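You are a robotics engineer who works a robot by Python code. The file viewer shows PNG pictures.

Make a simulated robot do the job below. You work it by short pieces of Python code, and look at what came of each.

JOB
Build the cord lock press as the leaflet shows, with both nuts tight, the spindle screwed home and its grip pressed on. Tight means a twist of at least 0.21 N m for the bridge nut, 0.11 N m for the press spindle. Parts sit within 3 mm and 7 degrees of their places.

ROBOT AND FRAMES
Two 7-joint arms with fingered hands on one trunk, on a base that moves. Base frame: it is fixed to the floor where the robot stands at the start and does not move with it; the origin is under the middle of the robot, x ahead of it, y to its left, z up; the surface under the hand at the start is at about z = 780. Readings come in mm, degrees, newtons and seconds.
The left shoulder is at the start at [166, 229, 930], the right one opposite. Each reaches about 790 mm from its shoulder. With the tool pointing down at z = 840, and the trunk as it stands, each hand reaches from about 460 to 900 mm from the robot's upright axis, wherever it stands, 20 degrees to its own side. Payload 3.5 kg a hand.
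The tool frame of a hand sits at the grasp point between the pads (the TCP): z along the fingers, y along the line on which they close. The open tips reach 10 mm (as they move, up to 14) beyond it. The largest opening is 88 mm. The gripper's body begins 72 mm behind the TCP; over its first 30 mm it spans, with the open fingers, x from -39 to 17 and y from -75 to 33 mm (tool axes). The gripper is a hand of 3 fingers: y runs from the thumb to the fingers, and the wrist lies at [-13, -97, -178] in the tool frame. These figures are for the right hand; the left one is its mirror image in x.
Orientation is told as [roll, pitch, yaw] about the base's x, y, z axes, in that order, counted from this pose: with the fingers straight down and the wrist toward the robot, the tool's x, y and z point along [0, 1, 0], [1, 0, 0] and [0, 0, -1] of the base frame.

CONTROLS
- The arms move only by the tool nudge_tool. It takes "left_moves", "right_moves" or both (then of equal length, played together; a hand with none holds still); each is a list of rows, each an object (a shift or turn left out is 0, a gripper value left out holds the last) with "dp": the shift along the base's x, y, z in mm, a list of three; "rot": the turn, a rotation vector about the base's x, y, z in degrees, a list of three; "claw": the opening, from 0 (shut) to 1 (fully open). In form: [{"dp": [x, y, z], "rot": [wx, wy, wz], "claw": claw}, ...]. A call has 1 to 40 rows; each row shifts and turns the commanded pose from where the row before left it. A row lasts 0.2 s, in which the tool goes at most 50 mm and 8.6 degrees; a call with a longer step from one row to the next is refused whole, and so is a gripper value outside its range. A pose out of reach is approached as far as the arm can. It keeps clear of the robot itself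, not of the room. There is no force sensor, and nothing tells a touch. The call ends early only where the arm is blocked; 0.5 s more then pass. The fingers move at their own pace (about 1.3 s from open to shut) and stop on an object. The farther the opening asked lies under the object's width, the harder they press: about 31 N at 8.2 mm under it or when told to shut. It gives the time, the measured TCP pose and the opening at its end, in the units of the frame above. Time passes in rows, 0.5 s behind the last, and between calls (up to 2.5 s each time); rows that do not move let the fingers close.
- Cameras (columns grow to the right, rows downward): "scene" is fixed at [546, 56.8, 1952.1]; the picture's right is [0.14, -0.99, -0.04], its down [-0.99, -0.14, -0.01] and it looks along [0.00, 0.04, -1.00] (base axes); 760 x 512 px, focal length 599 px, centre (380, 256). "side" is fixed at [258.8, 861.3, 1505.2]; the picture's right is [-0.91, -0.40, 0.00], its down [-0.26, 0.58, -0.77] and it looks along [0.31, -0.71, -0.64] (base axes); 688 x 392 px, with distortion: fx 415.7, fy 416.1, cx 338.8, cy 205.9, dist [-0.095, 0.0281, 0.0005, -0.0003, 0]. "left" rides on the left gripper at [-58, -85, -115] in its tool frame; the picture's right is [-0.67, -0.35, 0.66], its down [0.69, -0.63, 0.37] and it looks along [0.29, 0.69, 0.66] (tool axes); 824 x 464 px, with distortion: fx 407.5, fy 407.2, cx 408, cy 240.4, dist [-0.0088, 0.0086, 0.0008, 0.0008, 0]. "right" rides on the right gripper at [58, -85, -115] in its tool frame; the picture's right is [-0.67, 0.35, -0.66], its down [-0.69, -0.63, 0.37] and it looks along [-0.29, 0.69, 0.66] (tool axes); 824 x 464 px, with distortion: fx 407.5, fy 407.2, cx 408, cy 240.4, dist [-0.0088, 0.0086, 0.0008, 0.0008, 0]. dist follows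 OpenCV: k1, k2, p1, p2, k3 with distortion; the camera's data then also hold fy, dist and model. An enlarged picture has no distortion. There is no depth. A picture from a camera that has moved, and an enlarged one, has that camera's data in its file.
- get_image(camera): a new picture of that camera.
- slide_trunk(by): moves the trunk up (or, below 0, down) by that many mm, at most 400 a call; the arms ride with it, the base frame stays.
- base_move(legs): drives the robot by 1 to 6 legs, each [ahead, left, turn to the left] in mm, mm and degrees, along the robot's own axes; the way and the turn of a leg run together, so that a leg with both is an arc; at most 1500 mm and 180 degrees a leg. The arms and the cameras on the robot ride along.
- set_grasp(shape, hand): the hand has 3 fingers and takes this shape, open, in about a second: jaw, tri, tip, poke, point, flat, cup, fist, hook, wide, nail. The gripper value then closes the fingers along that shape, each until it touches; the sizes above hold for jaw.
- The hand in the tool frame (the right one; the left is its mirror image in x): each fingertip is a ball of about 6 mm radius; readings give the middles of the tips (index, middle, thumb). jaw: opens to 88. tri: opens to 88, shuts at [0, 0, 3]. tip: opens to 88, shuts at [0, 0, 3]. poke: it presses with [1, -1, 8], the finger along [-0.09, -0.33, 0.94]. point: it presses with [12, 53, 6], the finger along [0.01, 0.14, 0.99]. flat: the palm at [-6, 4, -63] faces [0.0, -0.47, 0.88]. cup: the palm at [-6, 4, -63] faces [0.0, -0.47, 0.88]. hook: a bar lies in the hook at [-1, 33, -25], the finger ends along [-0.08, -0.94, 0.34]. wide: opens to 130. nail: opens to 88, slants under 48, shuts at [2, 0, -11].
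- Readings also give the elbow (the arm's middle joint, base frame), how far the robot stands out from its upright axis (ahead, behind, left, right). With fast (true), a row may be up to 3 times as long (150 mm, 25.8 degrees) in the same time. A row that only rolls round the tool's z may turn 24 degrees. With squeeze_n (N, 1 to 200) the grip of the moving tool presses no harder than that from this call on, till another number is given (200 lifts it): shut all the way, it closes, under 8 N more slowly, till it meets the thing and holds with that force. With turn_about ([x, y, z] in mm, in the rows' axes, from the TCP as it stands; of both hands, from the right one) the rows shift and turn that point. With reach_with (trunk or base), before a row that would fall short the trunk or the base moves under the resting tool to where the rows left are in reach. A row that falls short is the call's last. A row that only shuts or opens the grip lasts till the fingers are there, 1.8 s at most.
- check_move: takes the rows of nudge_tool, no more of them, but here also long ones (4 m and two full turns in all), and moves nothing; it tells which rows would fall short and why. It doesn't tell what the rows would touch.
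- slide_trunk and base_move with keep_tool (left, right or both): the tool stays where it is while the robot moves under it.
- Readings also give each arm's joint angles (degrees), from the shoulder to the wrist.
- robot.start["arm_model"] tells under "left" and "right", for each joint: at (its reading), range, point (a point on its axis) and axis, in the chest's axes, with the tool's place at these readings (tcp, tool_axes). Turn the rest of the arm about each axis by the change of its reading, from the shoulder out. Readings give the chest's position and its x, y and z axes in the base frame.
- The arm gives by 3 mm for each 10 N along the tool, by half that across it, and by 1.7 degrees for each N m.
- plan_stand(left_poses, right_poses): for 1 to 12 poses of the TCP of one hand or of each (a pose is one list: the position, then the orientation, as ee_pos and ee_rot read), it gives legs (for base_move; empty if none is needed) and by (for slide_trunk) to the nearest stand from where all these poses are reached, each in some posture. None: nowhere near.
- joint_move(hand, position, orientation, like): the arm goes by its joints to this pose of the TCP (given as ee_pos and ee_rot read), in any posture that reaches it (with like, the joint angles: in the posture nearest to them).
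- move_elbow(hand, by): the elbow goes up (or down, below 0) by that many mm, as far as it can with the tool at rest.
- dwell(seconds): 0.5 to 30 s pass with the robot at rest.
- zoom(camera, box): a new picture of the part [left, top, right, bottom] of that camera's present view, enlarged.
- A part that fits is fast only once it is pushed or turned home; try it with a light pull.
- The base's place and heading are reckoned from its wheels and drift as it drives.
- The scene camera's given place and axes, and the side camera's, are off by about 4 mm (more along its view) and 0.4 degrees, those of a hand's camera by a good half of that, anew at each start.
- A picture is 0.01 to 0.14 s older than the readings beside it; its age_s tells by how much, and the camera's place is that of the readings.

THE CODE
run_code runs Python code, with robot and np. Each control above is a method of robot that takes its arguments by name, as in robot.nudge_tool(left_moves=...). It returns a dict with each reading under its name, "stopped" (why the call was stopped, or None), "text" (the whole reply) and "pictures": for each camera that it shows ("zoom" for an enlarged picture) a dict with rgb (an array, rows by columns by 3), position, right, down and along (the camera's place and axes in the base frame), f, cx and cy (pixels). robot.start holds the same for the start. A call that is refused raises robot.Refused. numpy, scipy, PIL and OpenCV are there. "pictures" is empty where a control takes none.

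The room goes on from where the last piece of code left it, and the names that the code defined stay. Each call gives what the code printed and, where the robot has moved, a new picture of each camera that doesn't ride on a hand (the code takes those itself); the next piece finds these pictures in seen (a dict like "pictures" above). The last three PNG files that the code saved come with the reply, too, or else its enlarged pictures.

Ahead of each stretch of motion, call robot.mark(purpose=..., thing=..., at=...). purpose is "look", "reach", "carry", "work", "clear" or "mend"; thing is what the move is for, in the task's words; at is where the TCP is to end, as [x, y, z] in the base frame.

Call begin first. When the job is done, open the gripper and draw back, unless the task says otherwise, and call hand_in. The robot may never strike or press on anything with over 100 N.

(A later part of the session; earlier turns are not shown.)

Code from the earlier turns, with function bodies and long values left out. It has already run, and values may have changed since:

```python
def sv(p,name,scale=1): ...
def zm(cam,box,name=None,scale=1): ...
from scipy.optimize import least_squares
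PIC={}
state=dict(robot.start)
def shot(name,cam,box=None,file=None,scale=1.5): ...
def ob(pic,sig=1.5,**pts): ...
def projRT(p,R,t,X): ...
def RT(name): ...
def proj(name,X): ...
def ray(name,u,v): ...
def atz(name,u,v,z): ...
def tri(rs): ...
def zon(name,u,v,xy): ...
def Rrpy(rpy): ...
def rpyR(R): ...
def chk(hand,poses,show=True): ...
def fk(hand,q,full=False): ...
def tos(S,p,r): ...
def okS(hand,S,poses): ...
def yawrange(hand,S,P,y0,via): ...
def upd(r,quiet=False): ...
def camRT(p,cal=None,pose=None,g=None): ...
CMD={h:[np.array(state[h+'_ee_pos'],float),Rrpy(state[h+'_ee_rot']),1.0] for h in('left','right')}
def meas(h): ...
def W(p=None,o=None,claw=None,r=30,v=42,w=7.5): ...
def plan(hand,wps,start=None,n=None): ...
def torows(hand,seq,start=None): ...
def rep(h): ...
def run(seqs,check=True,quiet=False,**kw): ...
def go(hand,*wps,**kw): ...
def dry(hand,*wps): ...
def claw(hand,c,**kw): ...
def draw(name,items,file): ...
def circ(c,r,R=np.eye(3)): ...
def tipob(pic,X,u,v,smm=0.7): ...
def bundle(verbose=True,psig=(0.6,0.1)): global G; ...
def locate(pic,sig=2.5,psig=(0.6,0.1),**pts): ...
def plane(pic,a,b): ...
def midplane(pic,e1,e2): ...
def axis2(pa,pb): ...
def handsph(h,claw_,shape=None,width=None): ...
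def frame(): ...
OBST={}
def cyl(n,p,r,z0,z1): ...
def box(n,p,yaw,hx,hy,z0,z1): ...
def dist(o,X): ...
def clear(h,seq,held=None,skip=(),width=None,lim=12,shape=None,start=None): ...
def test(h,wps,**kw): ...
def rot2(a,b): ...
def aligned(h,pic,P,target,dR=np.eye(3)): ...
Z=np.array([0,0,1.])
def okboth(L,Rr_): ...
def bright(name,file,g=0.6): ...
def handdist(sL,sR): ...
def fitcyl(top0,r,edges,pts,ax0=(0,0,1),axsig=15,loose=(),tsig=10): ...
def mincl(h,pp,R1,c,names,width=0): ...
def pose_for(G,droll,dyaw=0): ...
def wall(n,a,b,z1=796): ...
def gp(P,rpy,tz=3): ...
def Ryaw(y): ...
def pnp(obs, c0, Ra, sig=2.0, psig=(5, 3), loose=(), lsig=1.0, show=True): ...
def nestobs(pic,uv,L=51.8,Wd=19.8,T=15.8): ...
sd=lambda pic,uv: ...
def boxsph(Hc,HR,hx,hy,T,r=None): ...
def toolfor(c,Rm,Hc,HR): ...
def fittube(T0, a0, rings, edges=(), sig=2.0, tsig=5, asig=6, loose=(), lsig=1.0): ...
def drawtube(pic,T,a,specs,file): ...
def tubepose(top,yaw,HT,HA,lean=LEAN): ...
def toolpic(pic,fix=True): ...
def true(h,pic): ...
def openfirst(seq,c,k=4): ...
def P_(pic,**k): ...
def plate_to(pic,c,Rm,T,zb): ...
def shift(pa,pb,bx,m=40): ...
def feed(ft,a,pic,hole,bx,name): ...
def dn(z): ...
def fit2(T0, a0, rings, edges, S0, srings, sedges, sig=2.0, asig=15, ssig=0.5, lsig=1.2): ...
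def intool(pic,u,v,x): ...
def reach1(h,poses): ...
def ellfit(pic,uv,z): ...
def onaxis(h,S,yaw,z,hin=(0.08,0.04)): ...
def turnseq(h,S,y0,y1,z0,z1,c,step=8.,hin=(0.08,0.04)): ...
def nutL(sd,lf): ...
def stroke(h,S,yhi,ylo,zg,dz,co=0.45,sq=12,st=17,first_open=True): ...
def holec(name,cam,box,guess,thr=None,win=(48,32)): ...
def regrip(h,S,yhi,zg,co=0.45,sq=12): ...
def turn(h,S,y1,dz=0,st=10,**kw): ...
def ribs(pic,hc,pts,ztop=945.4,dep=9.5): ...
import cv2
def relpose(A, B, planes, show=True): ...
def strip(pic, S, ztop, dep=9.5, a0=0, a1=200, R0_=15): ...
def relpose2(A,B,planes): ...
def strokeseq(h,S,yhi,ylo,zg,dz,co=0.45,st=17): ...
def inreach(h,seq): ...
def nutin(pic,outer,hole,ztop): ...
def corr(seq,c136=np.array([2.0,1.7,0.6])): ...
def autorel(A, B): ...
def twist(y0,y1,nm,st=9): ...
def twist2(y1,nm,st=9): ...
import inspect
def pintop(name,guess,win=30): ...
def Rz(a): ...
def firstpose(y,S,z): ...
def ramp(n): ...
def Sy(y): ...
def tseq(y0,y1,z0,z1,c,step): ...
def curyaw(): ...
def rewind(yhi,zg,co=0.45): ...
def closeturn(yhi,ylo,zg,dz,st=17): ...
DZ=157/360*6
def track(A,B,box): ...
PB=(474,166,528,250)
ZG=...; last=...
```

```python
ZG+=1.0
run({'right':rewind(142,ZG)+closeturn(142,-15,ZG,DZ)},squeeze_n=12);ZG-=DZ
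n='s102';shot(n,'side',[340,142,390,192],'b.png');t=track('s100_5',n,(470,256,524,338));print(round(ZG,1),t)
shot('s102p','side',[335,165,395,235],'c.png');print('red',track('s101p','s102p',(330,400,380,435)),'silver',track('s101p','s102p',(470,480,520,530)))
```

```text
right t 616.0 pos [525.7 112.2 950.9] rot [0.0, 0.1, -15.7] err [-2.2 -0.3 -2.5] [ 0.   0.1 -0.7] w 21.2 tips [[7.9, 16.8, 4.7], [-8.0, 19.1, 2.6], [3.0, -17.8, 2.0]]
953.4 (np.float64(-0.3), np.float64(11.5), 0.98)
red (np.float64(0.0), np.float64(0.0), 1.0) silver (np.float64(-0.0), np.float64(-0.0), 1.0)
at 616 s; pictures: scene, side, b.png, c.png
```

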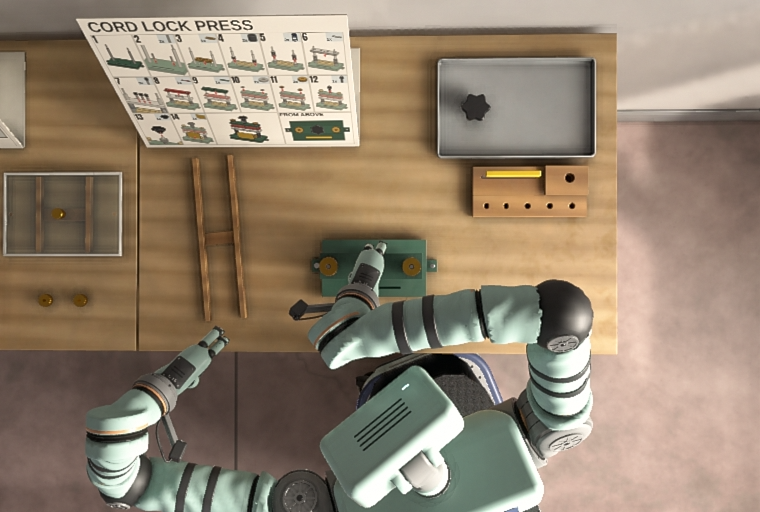

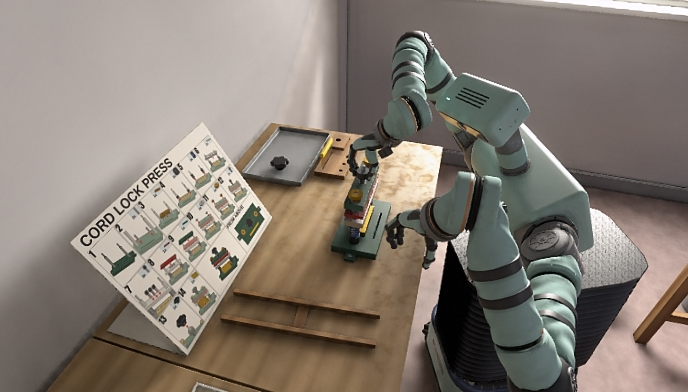

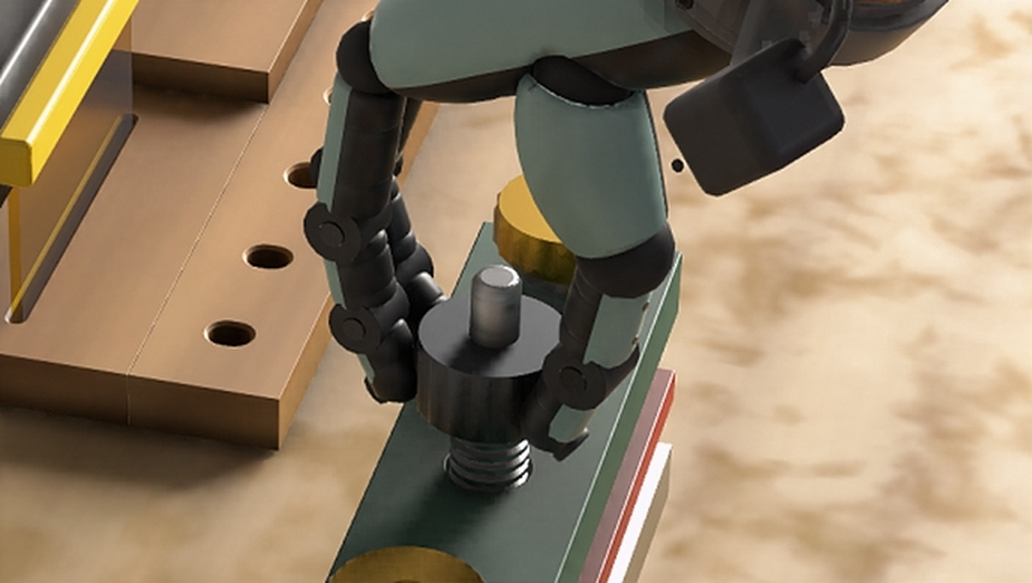

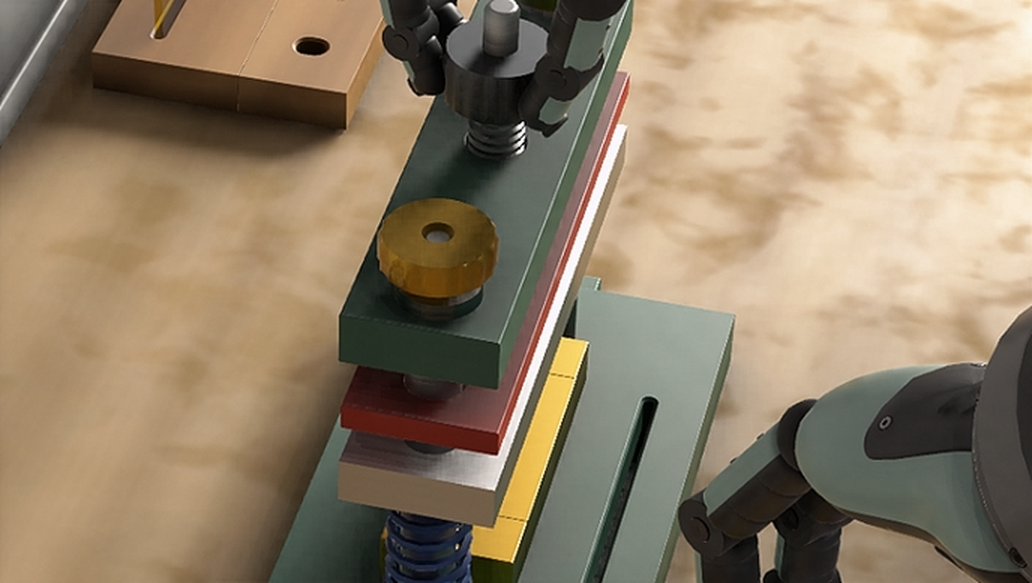

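```python
ZG+=0.5
run({'right':rewind(142,ZG)+closeturn(142,82,ZG,0.9,12)},squeeze_n=12);ZG-=0.9
n='s103';shot(n,'side',[340,142,390,192],'b.png');t=track('s100_5',n,(470,256,524,300));print(round(ZG,1),t)
shot('s103p','side',[335,165,395,235]);print('red',track('s101p','s103p',(330,400,380,435)),'silver',track('s101p','s103p',(470,480,520,530)))
shot('r103','right',[280,230,480,390],'c.png')
```

```text
right t 621.4 pos [521.7 111.  950.6] rot [-0.1, -0.3, 81.8] err [-5.1 -0.7 -2.4] [ 0.3 -0.1 -0.2] w 21.5 tips [[8.0, 15.1, 2.9], [-6.1, 20.1, 5.0], [-0.2, -17.6, 2.3]]
953.0 (np.float64(-2.2), np.float64(53.4), 0.67)
red (np.float64(0.1), np.float64(0.1), 0.97) silver (np.float64(0.3), np.float64(0.3), 0.74)
at 621 s; pictures: scene, side, b.png, c.png
```

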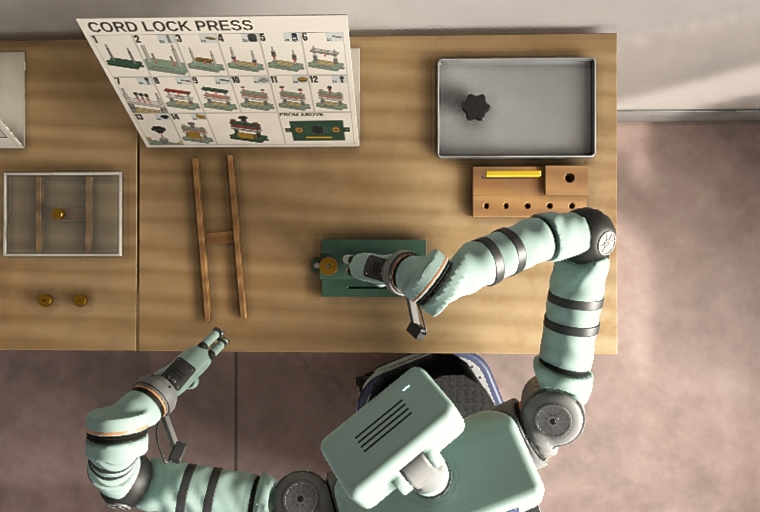

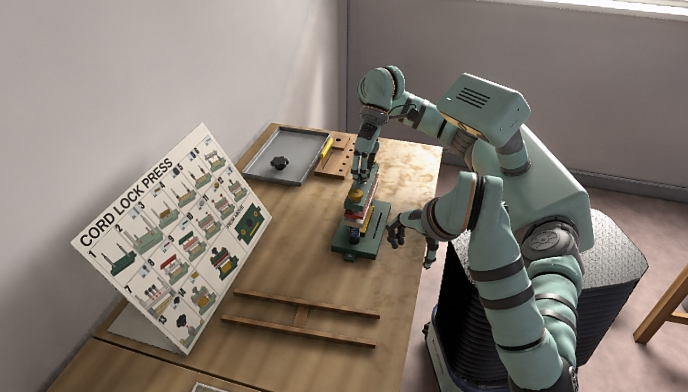

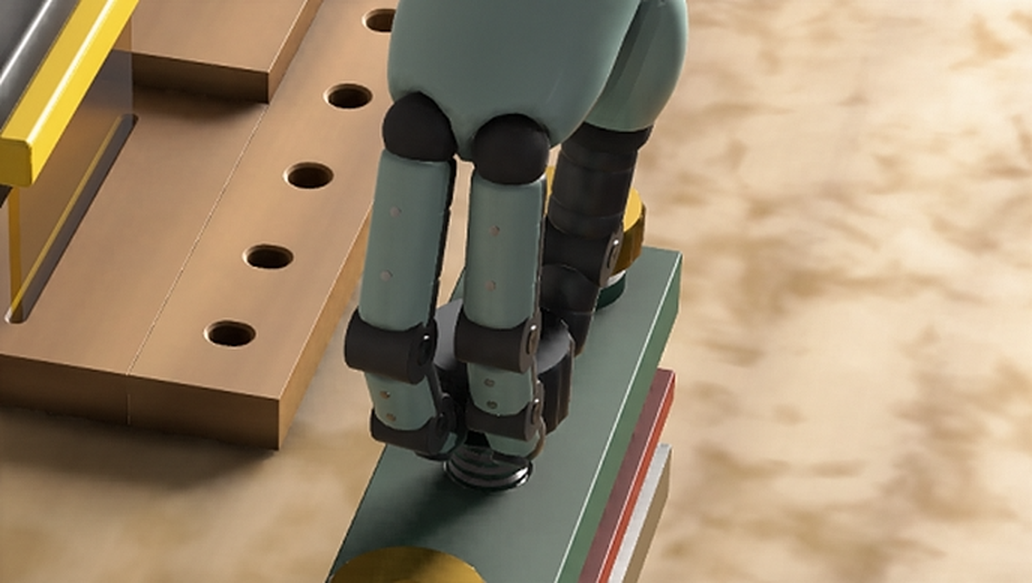

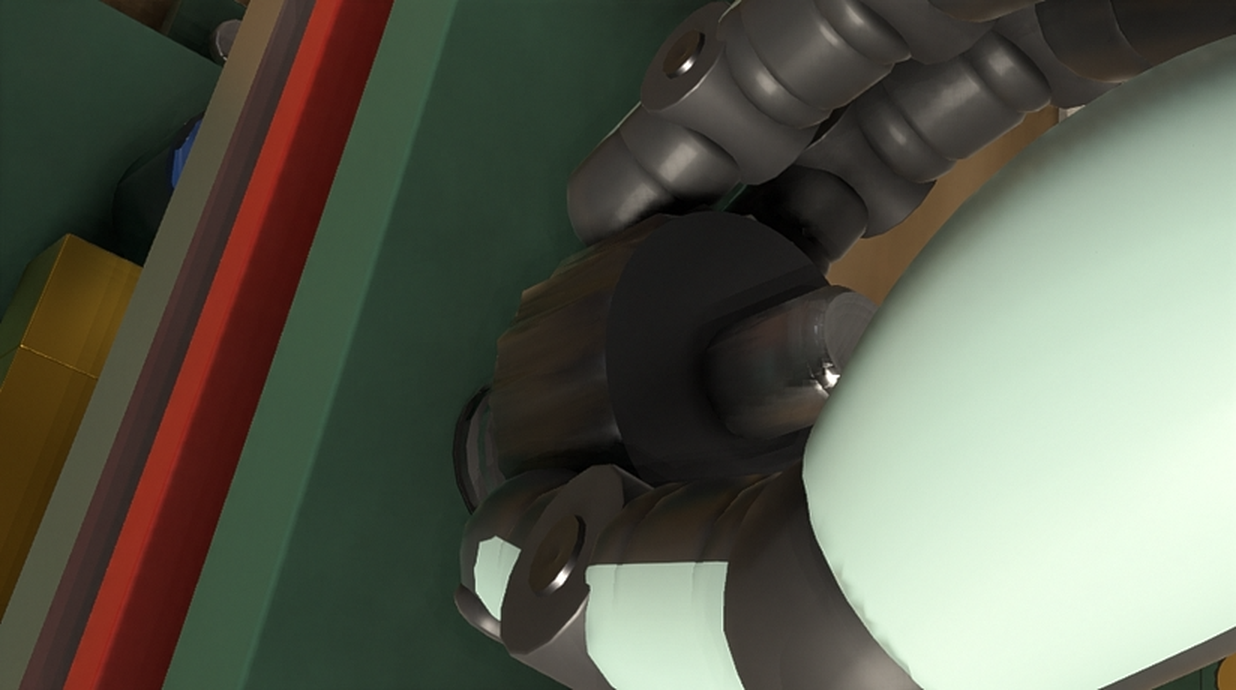

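```python
run({'right':tseq(82,58,ZG,ZG,0.,10)},squeeze_n=12)
n='s104';shot(n,'side',[340,142,390,192],'b.png');t=track('s100_5',n,(476,256,524,300));print(round(ZG,1),t)
shot('s104p','side',[335,165,395,235]);print('red',track('s101p','s104p',(330,400,380,435)),'silver',track('s101p','s104p',(470,480,520,530)))
shot('r104','right',[280,230,480,390],'c.png');shot('r104f','right')
```

```text
right t 622.7 pos [520.8 112.1 950.5] rot [0.1, -0.2, 58.0] err [-6.1 -0.1 -2.5] [ 0.2 -0.   0. ] w 21.4 tips [[8.8, 13.9, 2.8], [-6.3, 21.0, 4.4], [-0.6, -17.3, 2.7]]
953.0 (np.float64(-0.7), np.float64(16.9), 0.81)
red (np.float64(0.0), np.float64(0.1), 0.99) silver (np.float64(0.2), np.float64(0.3), 0.85)
at 623 s; pictures: scene, side, b.png, c.png
```

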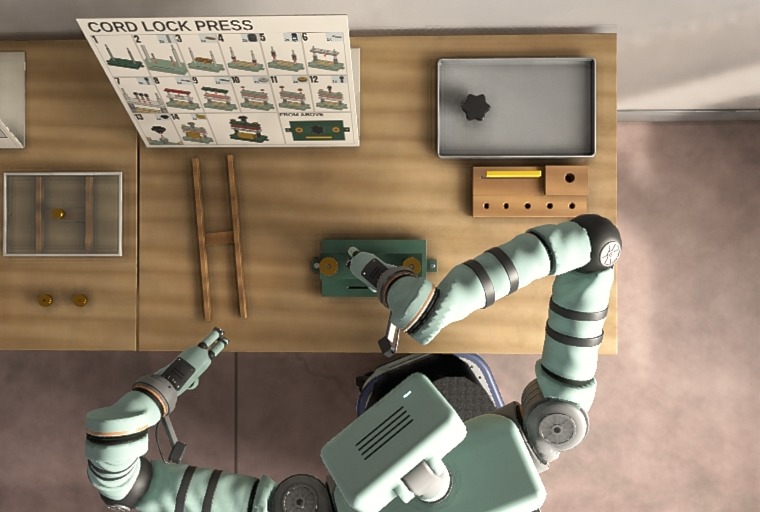

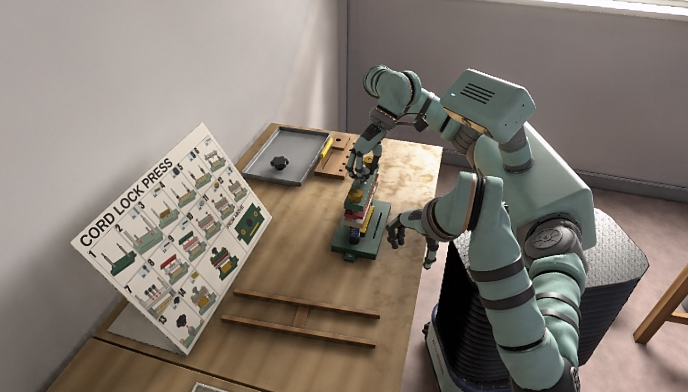

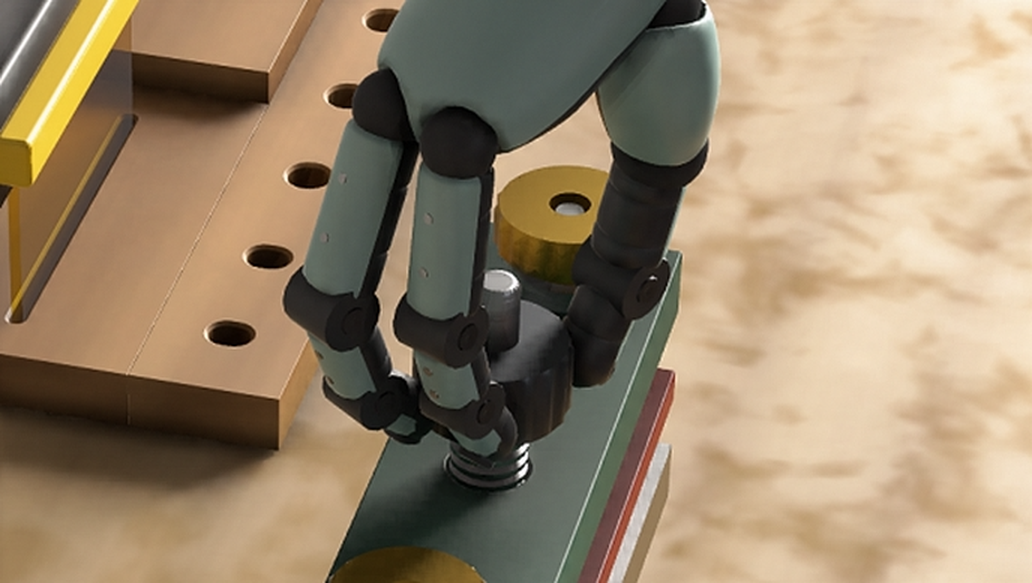

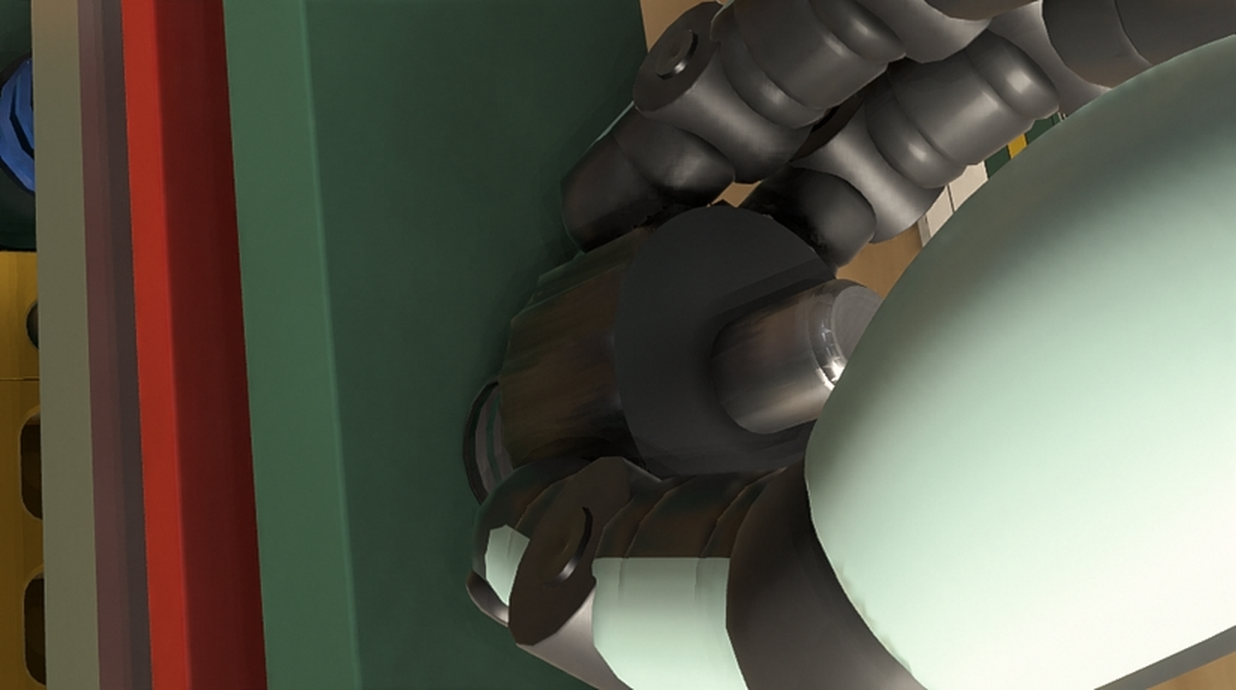

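```python
print(state['text'] if 'text' in state else state.keys())
am=robot.start['arm_model']['right'];print([j['range'] for j in am['joints']] if 'joints' in am else am)
shot('sc104','scene',[300,180,660,480],'a.png');shot('sd104','side',[330,40,560,260],'b.png')
```

```text
t: 622.7
left_ee_pos: [344.0, 345.3, 985.6]
left_ee_rot: [-0.2, -0.4, -28.0]
left_grip_width: 53.3
left_shape: jaw
left_fingertips: [[-5.8, 31.8, 2.9], [9.9, 33.6, 3.3], [-0.2, -33.7, 3.2]]
left_joint angles: [85.0, 81.4, 0.8, 110.2, 160.0, -128.6, 48.8]
left_elbow: [98.8, 468.2, 938.2]
right_ee_pos: [520.8, 112.1, 950.5]
right_ee_rot: [0.1, -0.2, 58.0]
right_grip_width: 21.4
right_shape: tri
right_fingertips: [[8.8, 13.9, 2.8], [-6.3, 21.0, 4.4], [-0.6, -17.3, 2.7]]
right_joint angles: [128.9, 60.0, -55.8, 116.5, 122.0, -108.2, 95.5]
right_elbow: [606.1, -220.4, 1038.0]
right joints allow a turn about the tool's z of: [80.0, -90.0]
trunk travel left (down, up): [-26.0, 428.0]
robot x, y, heading: [62.0, -117.9, 30.2]
stands out: [566.0, 265.0, 569.0, 426.0]
chest position: [154.2, -63.5, 922.9]
chest axes: [[0.77, 0.4465, -0.4557], [-0.503, 0.8643, -0.0032], [0.3924, 0.2317, 0.8901]]
{'at': [168.21, 71.34, -76.41, 73.98, 156.83, -146.37, 98.25], 'range': [[-66.0, 170.0], [-23.0, 147.0], [-147.0, 147.0], [2.0, 144.0], [-164.0, 164.0], [-164.0, 164.0], [-172.0, 172.0]], 'point': [[35.1, -173.2, -0.4], [39.0, -228.9, 37.2], [49.5, -283.6, 108.4], [71.8, -388.5, 292.2], [72.1, -357.7, 383.0], [64.8, -243.3, 540.0], [114.7, -243.3, 516.9]], 'axis': [[-0.0014, -0.9554, 0.2954], [0.9799, -0.0602, -0.1902], [0.1157, -0.6051, 0.7877], [-0.9907, -0.128, 0.0472], [-0.0375, 0.5883, 0.8078], [0.8146, 0.1241, 0.5666], [0.907, 0.0001, -0.4211]], 'slides': [False, False, False, False, False, False, False], 'tcp':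 [234.0, -230.6, 428.8], 'tool_axes': [[0.0, 1.0, 0.0003], [0.8822, -0.0001, 0.4709], [0.4709, 0.0002, -0.8822]]}
at 623 s; pictures: a.png, b.png
```

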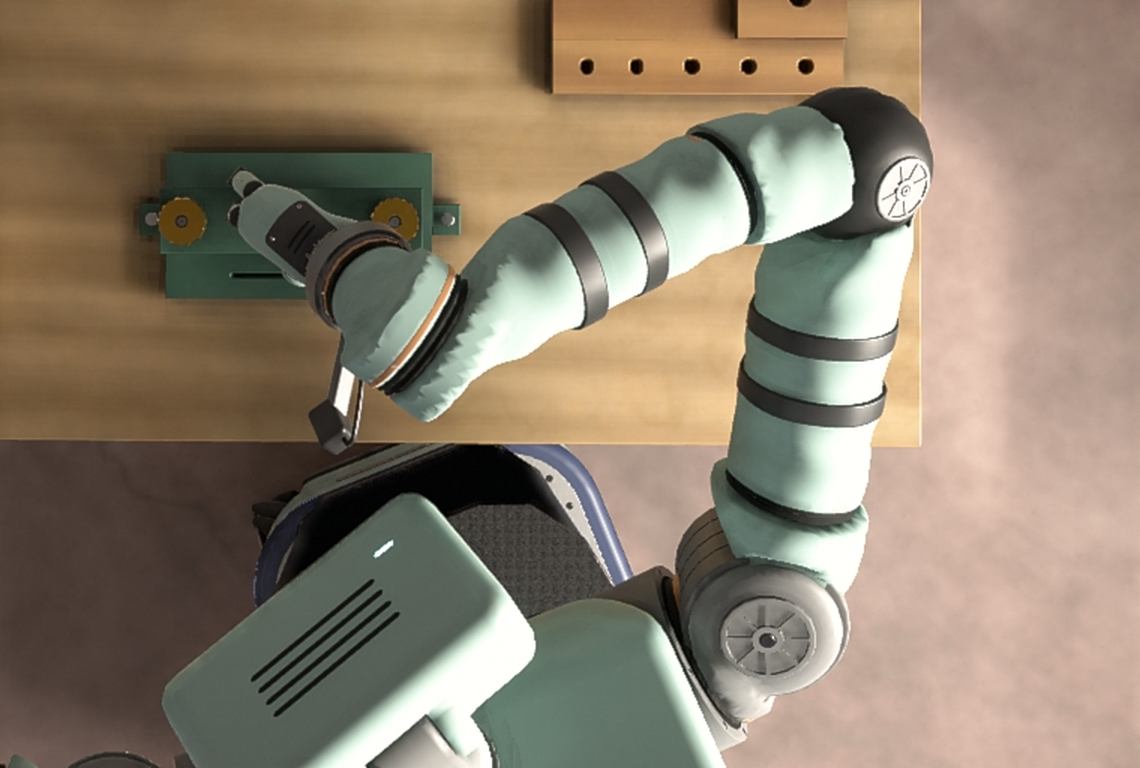

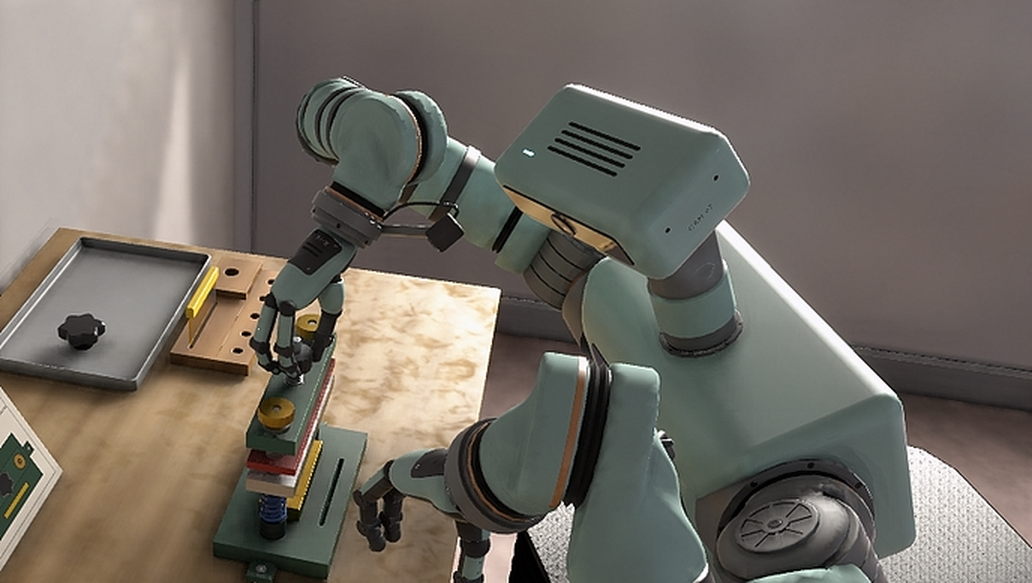

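```python
def inhand_ring(pic,uv,r=15.,g=(0,0,-5)):
    pp,RR=true(PIC[pic]['cam'],pic)
    def fn(x):
        c=pp+RR@x;out=[]
        for u,v in uv:
            o,d=ray(pic,u,v);n=RR[:,2];t=((c-o)@n)/(d@n);out.append(np.linalg.norm(o+t*d-c)-r)
        return out
    s=least_squares(fn,np.array(g,float));return s.x.round(2),np.round(s.fun,2),(pp+RR@s.x).round(1)
print(inhand_ring('r104',[(616,345),(620,300),(637,250),(678,214),(720,204),(770,220),(810,252),(626,400),(648,455)]))
print(inhand_ring('r99a',[(557,360),(562,300),(590,240),(625,212),(665,204),(720,215),(760,246),(570,440),(610,505),(675,550)]))
print(inhand_ring('r97b',[(555,340),(560,280),(588,228),(622,201),(660,195),(715,205),(755,236),(567,415),(597,472)]))
```

```text
(array([-7.47,  8.2 , -0.63]), array([ 0.  , -0.09,  0.09, -0.05,  0.09, -0.01, -0.04, -0.08,  0.09]), array([531.3, 112.9, 950.4]))
(array([-1.16,  0.35, -5.12]), array([-0.2 , -0.16, -0.01,  0.08, -0.02,  0.17, -0.12,  0.26,  0.16, -0.18]), array([527. , 109. , 980.5]))
(array([-1.34,  2.76, -2.92]), array([-0.2 ,  0.03,  0.01,  0.12, -0.11,  0.15, -0.12,  0.06,  0.05]), array([526.1, 111. , 986.9]))
at 623 s; pictures: none, as the robot has not moved
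```

```python
seq=tseq(58,28,ZG,ZG,0.,8);n=len(seq)
seq=[(q+np.array([4.0,-1.2,0.8])*min(1,(i+1)/3),R,c) for i,(q,R,c) in enumerate(seq)]
run({'right':seq},squeeze_n=12)
n='s105';shot(n,'side',[340,142,390,192],'b.png');t=track('s100_5',n,(476,256,524,300));print(round(ZG,1),t)
shot('s105p','side',[335,165,395,235]);print('red',track('s101p','s105p',(330,400,380,435)),'silver',track('s101p','s105p',(470,480,520,530)))
shot('r105','right',[280,230,480,390],'c.png');shot('r105f','right');print(state['right_joint angles'] if 'right_joint angles' in state else '',state['right_elbow'])
```

```text
right t 624.2 pos [527.1 110.  951.8] rot [0.1, 0.0, 27.7] err [-4.1 -1.4 -2. ] [ 0.1  0.  -0.3] w 21.0 tips [[9.3, 17.0, 3.8], [-5.9, 18.6, 4.1], [4.0, -19.5, 2.4]]
953.0 (np.float64(-0.7), np.float64(16.7), 0.85)
red (np.float64(0.0), np.float64(0.1), 1.0) silver (np.float64(0.1), np.float64(0.1), 0.98)
[145.6, 57.1, -74.6, 114.2, 128.6, -117.4, 130.5] [573.3, -207.0, 1097.3]
at 624 s; pictures: scene, side, b.png, c.png
```

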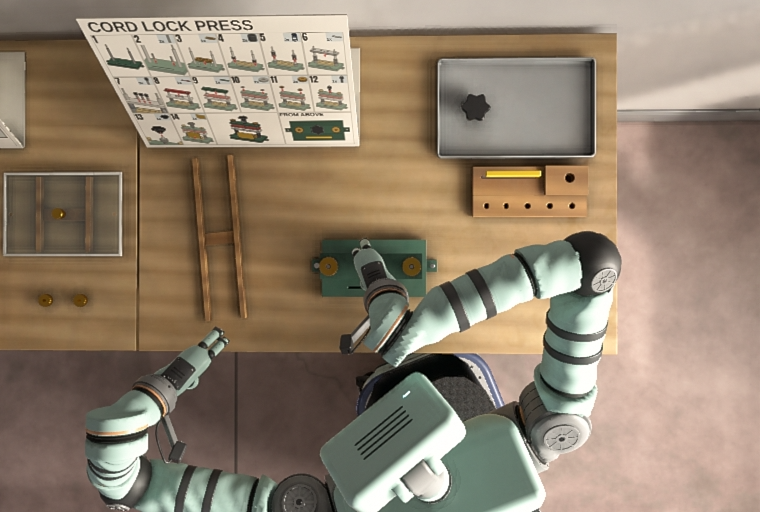

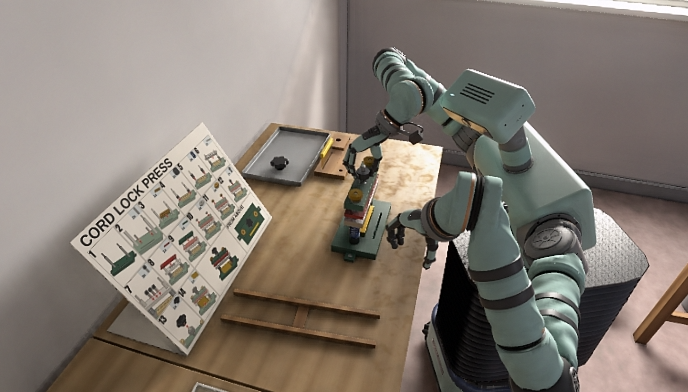

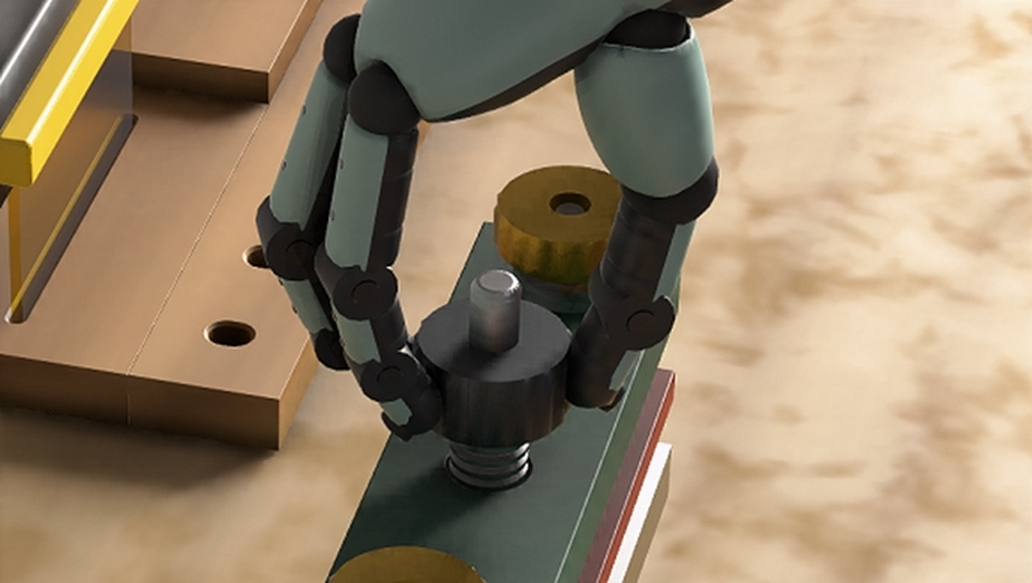

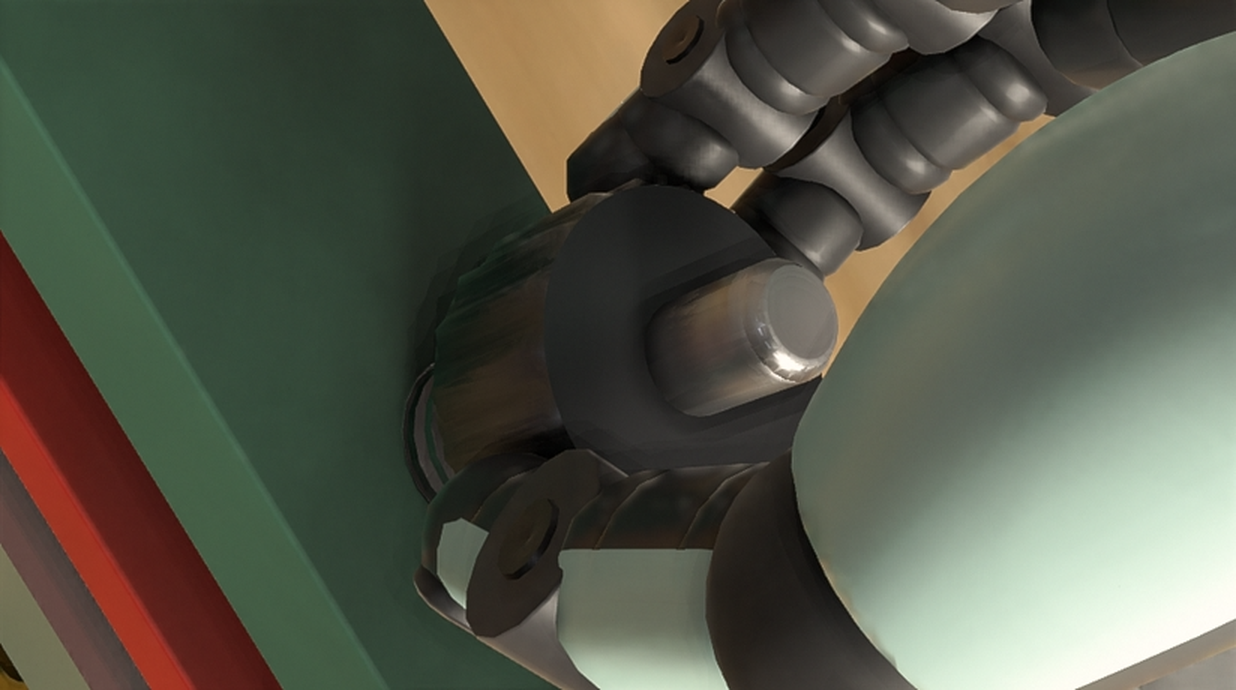

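```python
OBST['spindle']=cyl((526.7,110.75),15,925,956.4) if False else OBST.get('spindle')
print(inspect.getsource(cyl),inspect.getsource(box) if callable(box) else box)
shot('r105f','right')
robot.mark(purpose='work',thing='press spindle',at=[527,111,952])
claw('right',0.42,squeeze_n=24)
shot('r106f','right',None,'a.png');shot('r106','right',[280,230,480,390],'c.png')
```

```text
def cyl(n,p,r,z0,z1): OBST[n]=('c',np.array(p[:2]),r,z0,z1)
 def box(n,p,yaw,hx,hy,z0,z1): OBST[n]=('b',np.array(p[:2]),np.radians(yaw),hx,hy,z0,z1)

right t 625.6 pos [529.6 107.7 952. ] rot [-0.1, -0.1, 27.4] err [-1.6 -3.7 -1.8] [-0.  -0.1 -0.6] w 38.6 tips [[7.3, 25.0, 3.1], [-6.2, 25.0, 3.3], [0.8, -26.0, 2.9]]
at 626 s; pictures: scene, side, a.png, c.png
```

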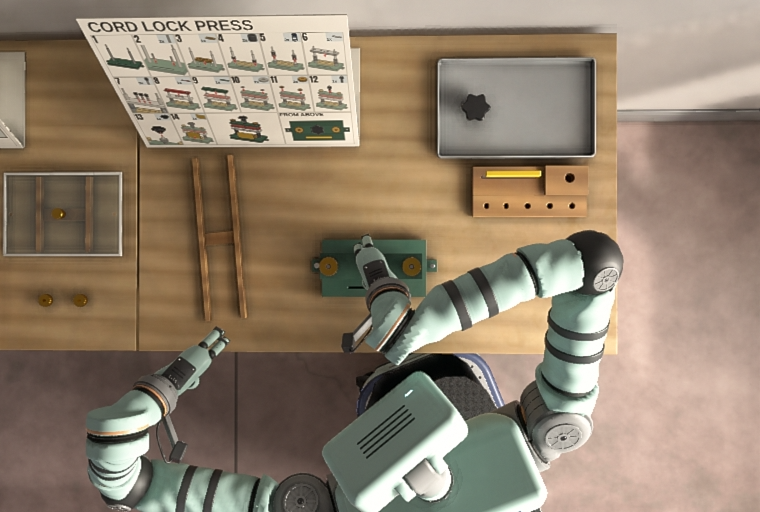

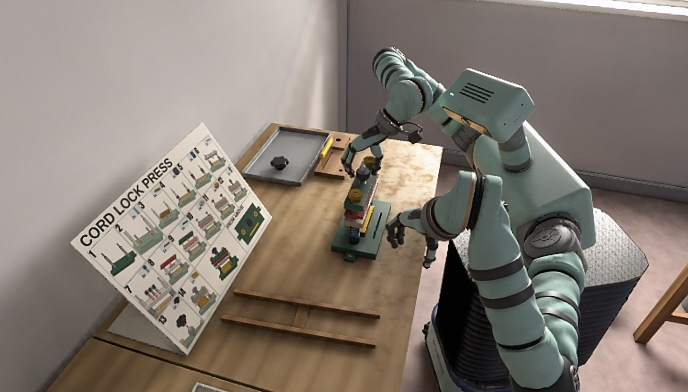

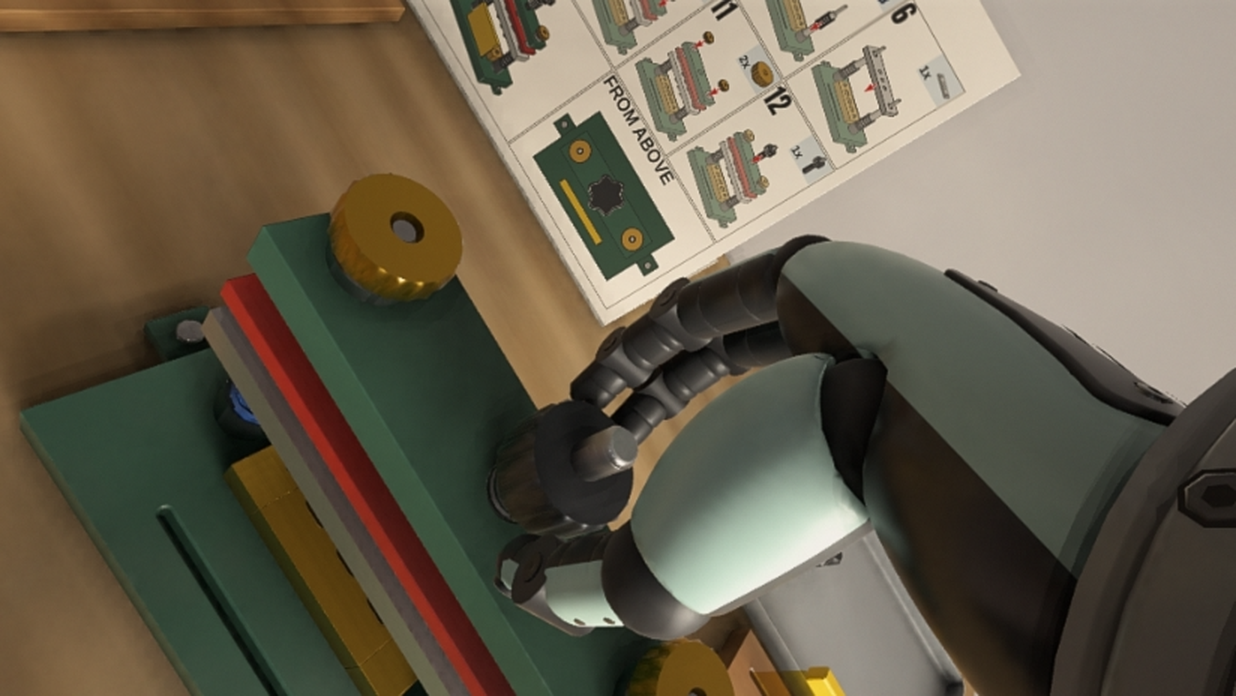

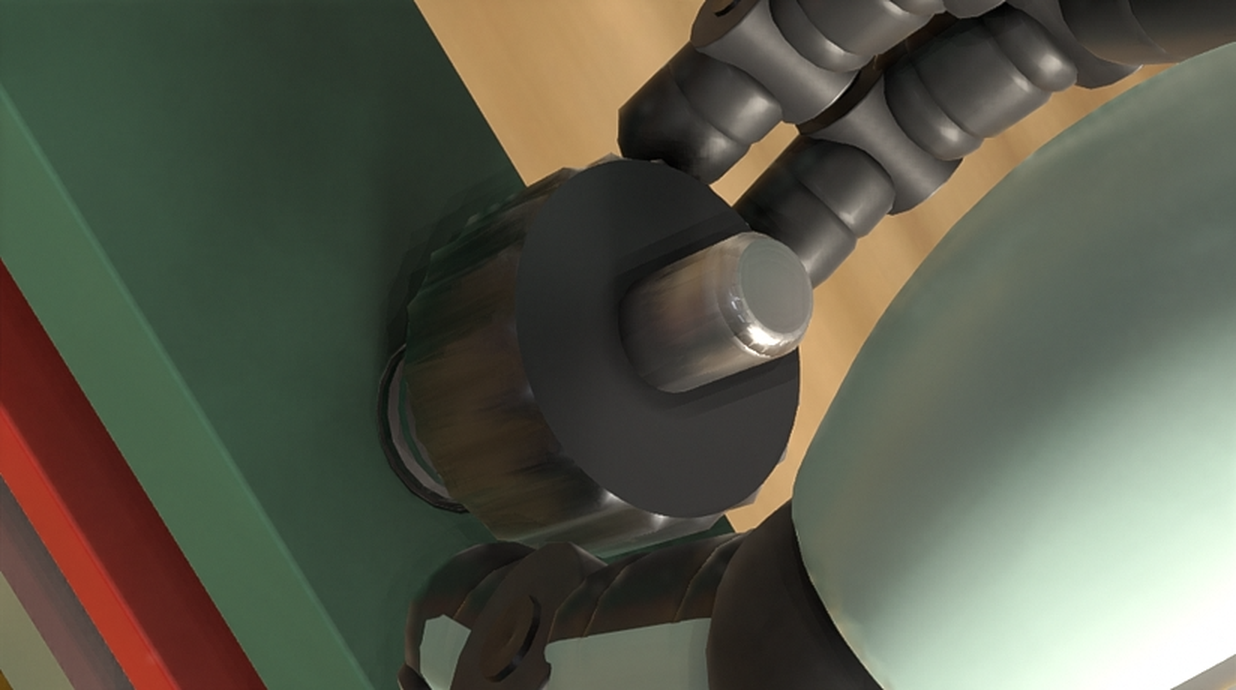

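```python
cyl('spindle',(526.7,110.75),15,925,956.4)
autorel('r105f','r106f')
pp,RR=true('right','r106');print(pp)
T,a=fittube([526.7,110.75,956.4],Z,[('r106',15,0,[(517,310),(522,255),(545,200),(580,168),(625,158),(680,170),(730,207),(530,390),(560,450),(610,497),(680,517),(750,495),(785,450),(799,390)]),('r106',3.8,-13,[(738,280),(750,250),(775,240),(803,265),(810,300),(797,328),(770,335),(747,315)])],asig=0.5)
print('inhand',RR.T@(T-pp), 'base',T-pp)
```

```text
shift [ 1.8  -2.69 -0.49] rot [-0.214 -0.117 -0.281] n 311 res 0.08 twist 0.165
[528.18255023 106.55733925 951.2200663 ]
top [526.24 110.5  957.69] tilt xy [ 0.5 -0.3] sd [0.31 0.06 0.32] [0.3 0.3] res [-1.3 -1.1 -0.   0.6 -0.4 -0.5 -1.   0.6  1.9  1.4 -1.1 -0.7 -0.  -0.3 -0.6 -1.7  1.6  1.8  0.1 -1.8  0.1  0.5] off []
inhand [ 4.37391633  0.09780515 -6.48378483] base [-1.93841437  3.93918437  6.47344976]
at 626 s; pictures: none, as the robot has not moved
```

```python
p,R,c=CMD['right'];q=p+[-2.9,3.7,0]
ax=q+R@np.array([-0.6,1.0,0])
def about(a,c=0.): return (ax+Rz(a)@(q-ax),Rz(a)@R,c)
run({'right':[(p+(q-p)*.5,R,c),(q,R,c),(q,R,0.)]},squeeze_n=24)
shot('r107a','right',[280,230,480,390],'a.png');shot('r107af','right')
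run({'right':[about(-16*t) for t in ramp(5)]},squeeze_n=24)
shot('r107b','right',[280,230,480,390],'b.png')
n='s107';shot(n,'side',[340,142,390,192],'c.png');print(track('s105',n,(472,270,522,345)))
```

```text
right t 627.4 pos [526.4 113.1 950.2] rot [-0.1, -0.1, 27.4] err [-1.9 -2.  -3.6] [-0.  -0.1 -0.6] w 26.2 tips [[7.0, 17.0, 3.1], [-6.6, 19.0, 2.7], [0.2, -18.8, 1.7]]
right t 628.7 pos [524.6 113.8 951.4] rot [-0.3, 0.1, 11.8] err [-3.8 -1.6 -2.4] [-0.3  0.  -0.2] w 21.5 tips [[7.9, 14.5, 3.7], [-7.9, 19.5, 3.1], [-5.7, -17.8, 1.5]]
(np.float64(0.2), np.float64(0.1), 0.96)
at 629 s; pictures: scene, side, a.png, b.png, c.png
```

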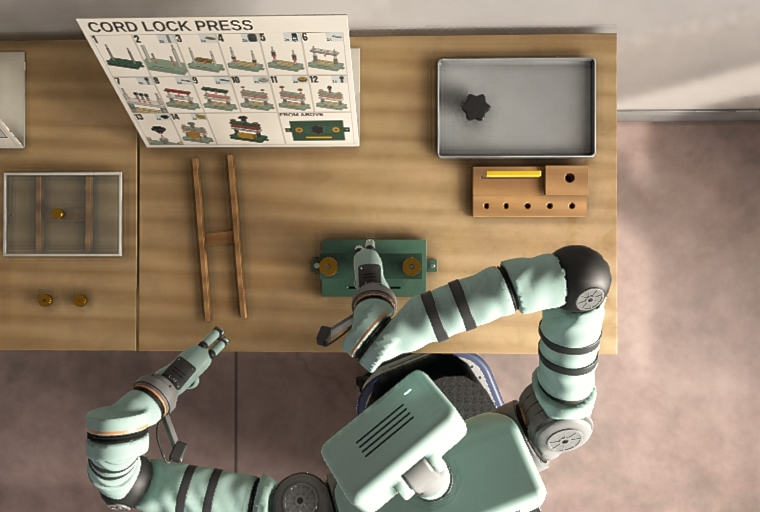

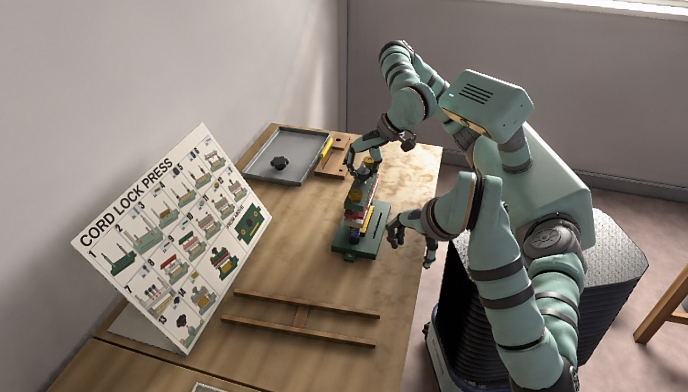

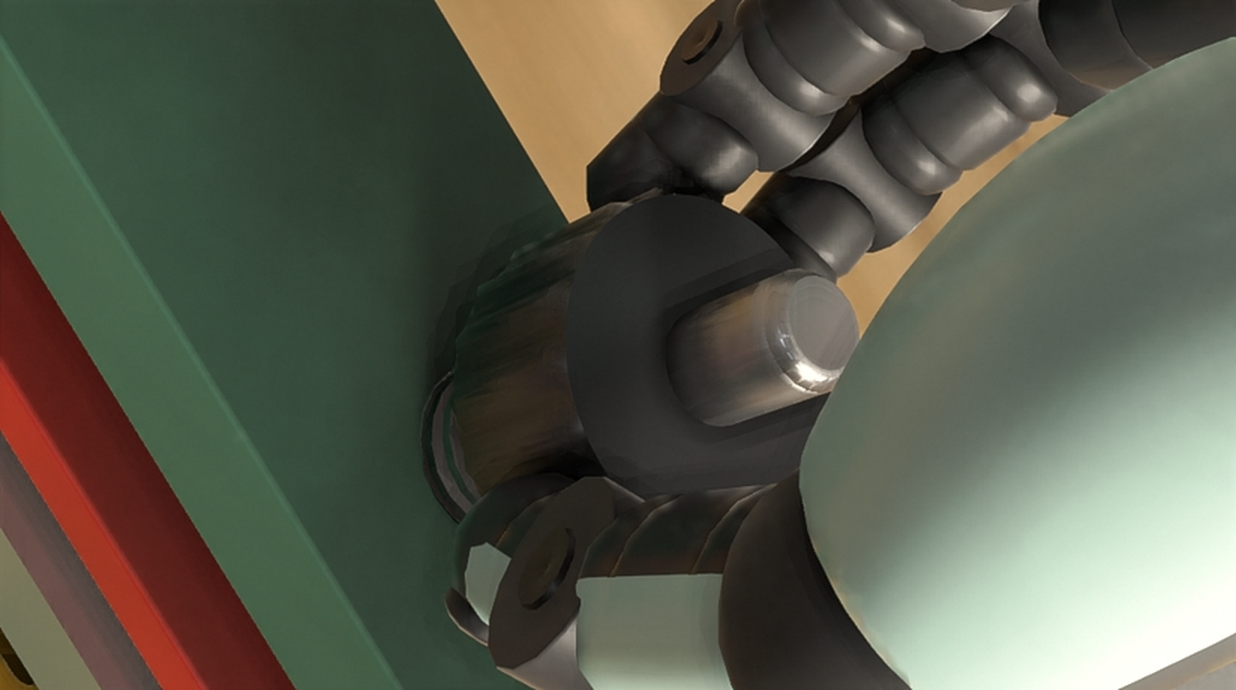

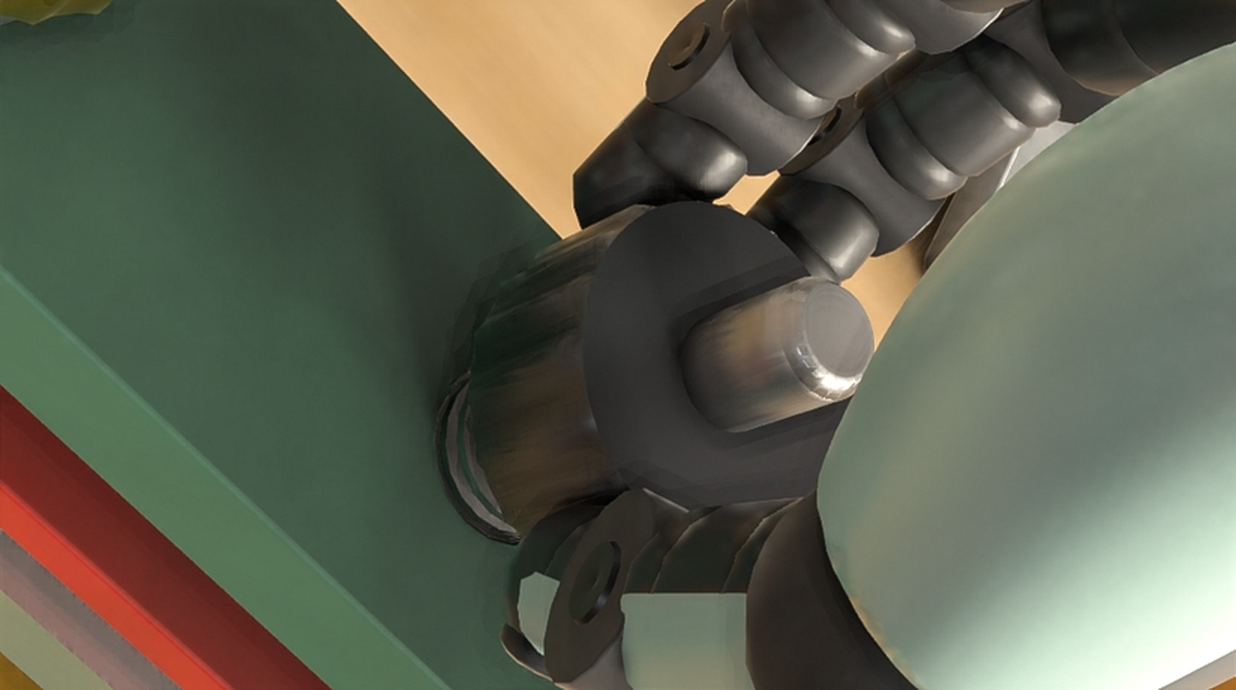

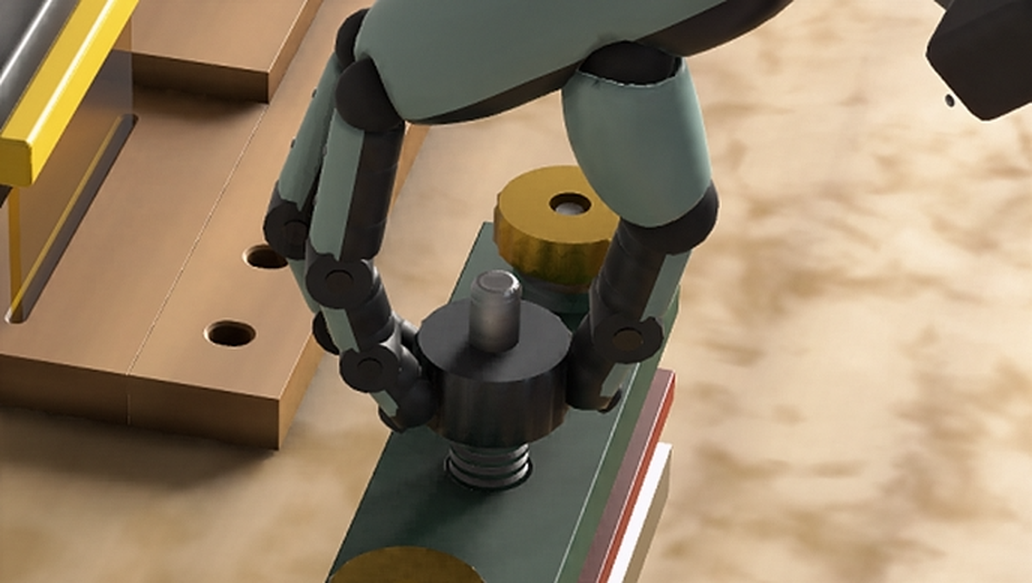

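```python
shot('r107f','right')
robot.mark(purpose='clear',thing='press spindle',at=[527,113,953])
claw('right',0.5,squeeze_n=24)
shot('r108f','right');autorel('r107f','r108f')
shot('r108','right',[280,230,480,390],'a.png')
shot('r108g','right',[400,0,620,170],'b.png')
```

```text
right t 630.1 pos [525.6 112.9 950.7] rot [-0.3, 0.2, 11.5] err [-2.8 -2.5 -3.1] [-0.3  0.1 -0.5] w 43.9 tips [[8.2, 27.9, 3.2], [-7.3, 28.1, 3.5], [0.4, -29.4, 2.3]]
shift [-0.1  -1.    0.51] rot [-0.022  0.009 -0.364] n 164 res 0.1 twist 0.214
at 630 s; pictures: scene, side, a.png, b.png
```

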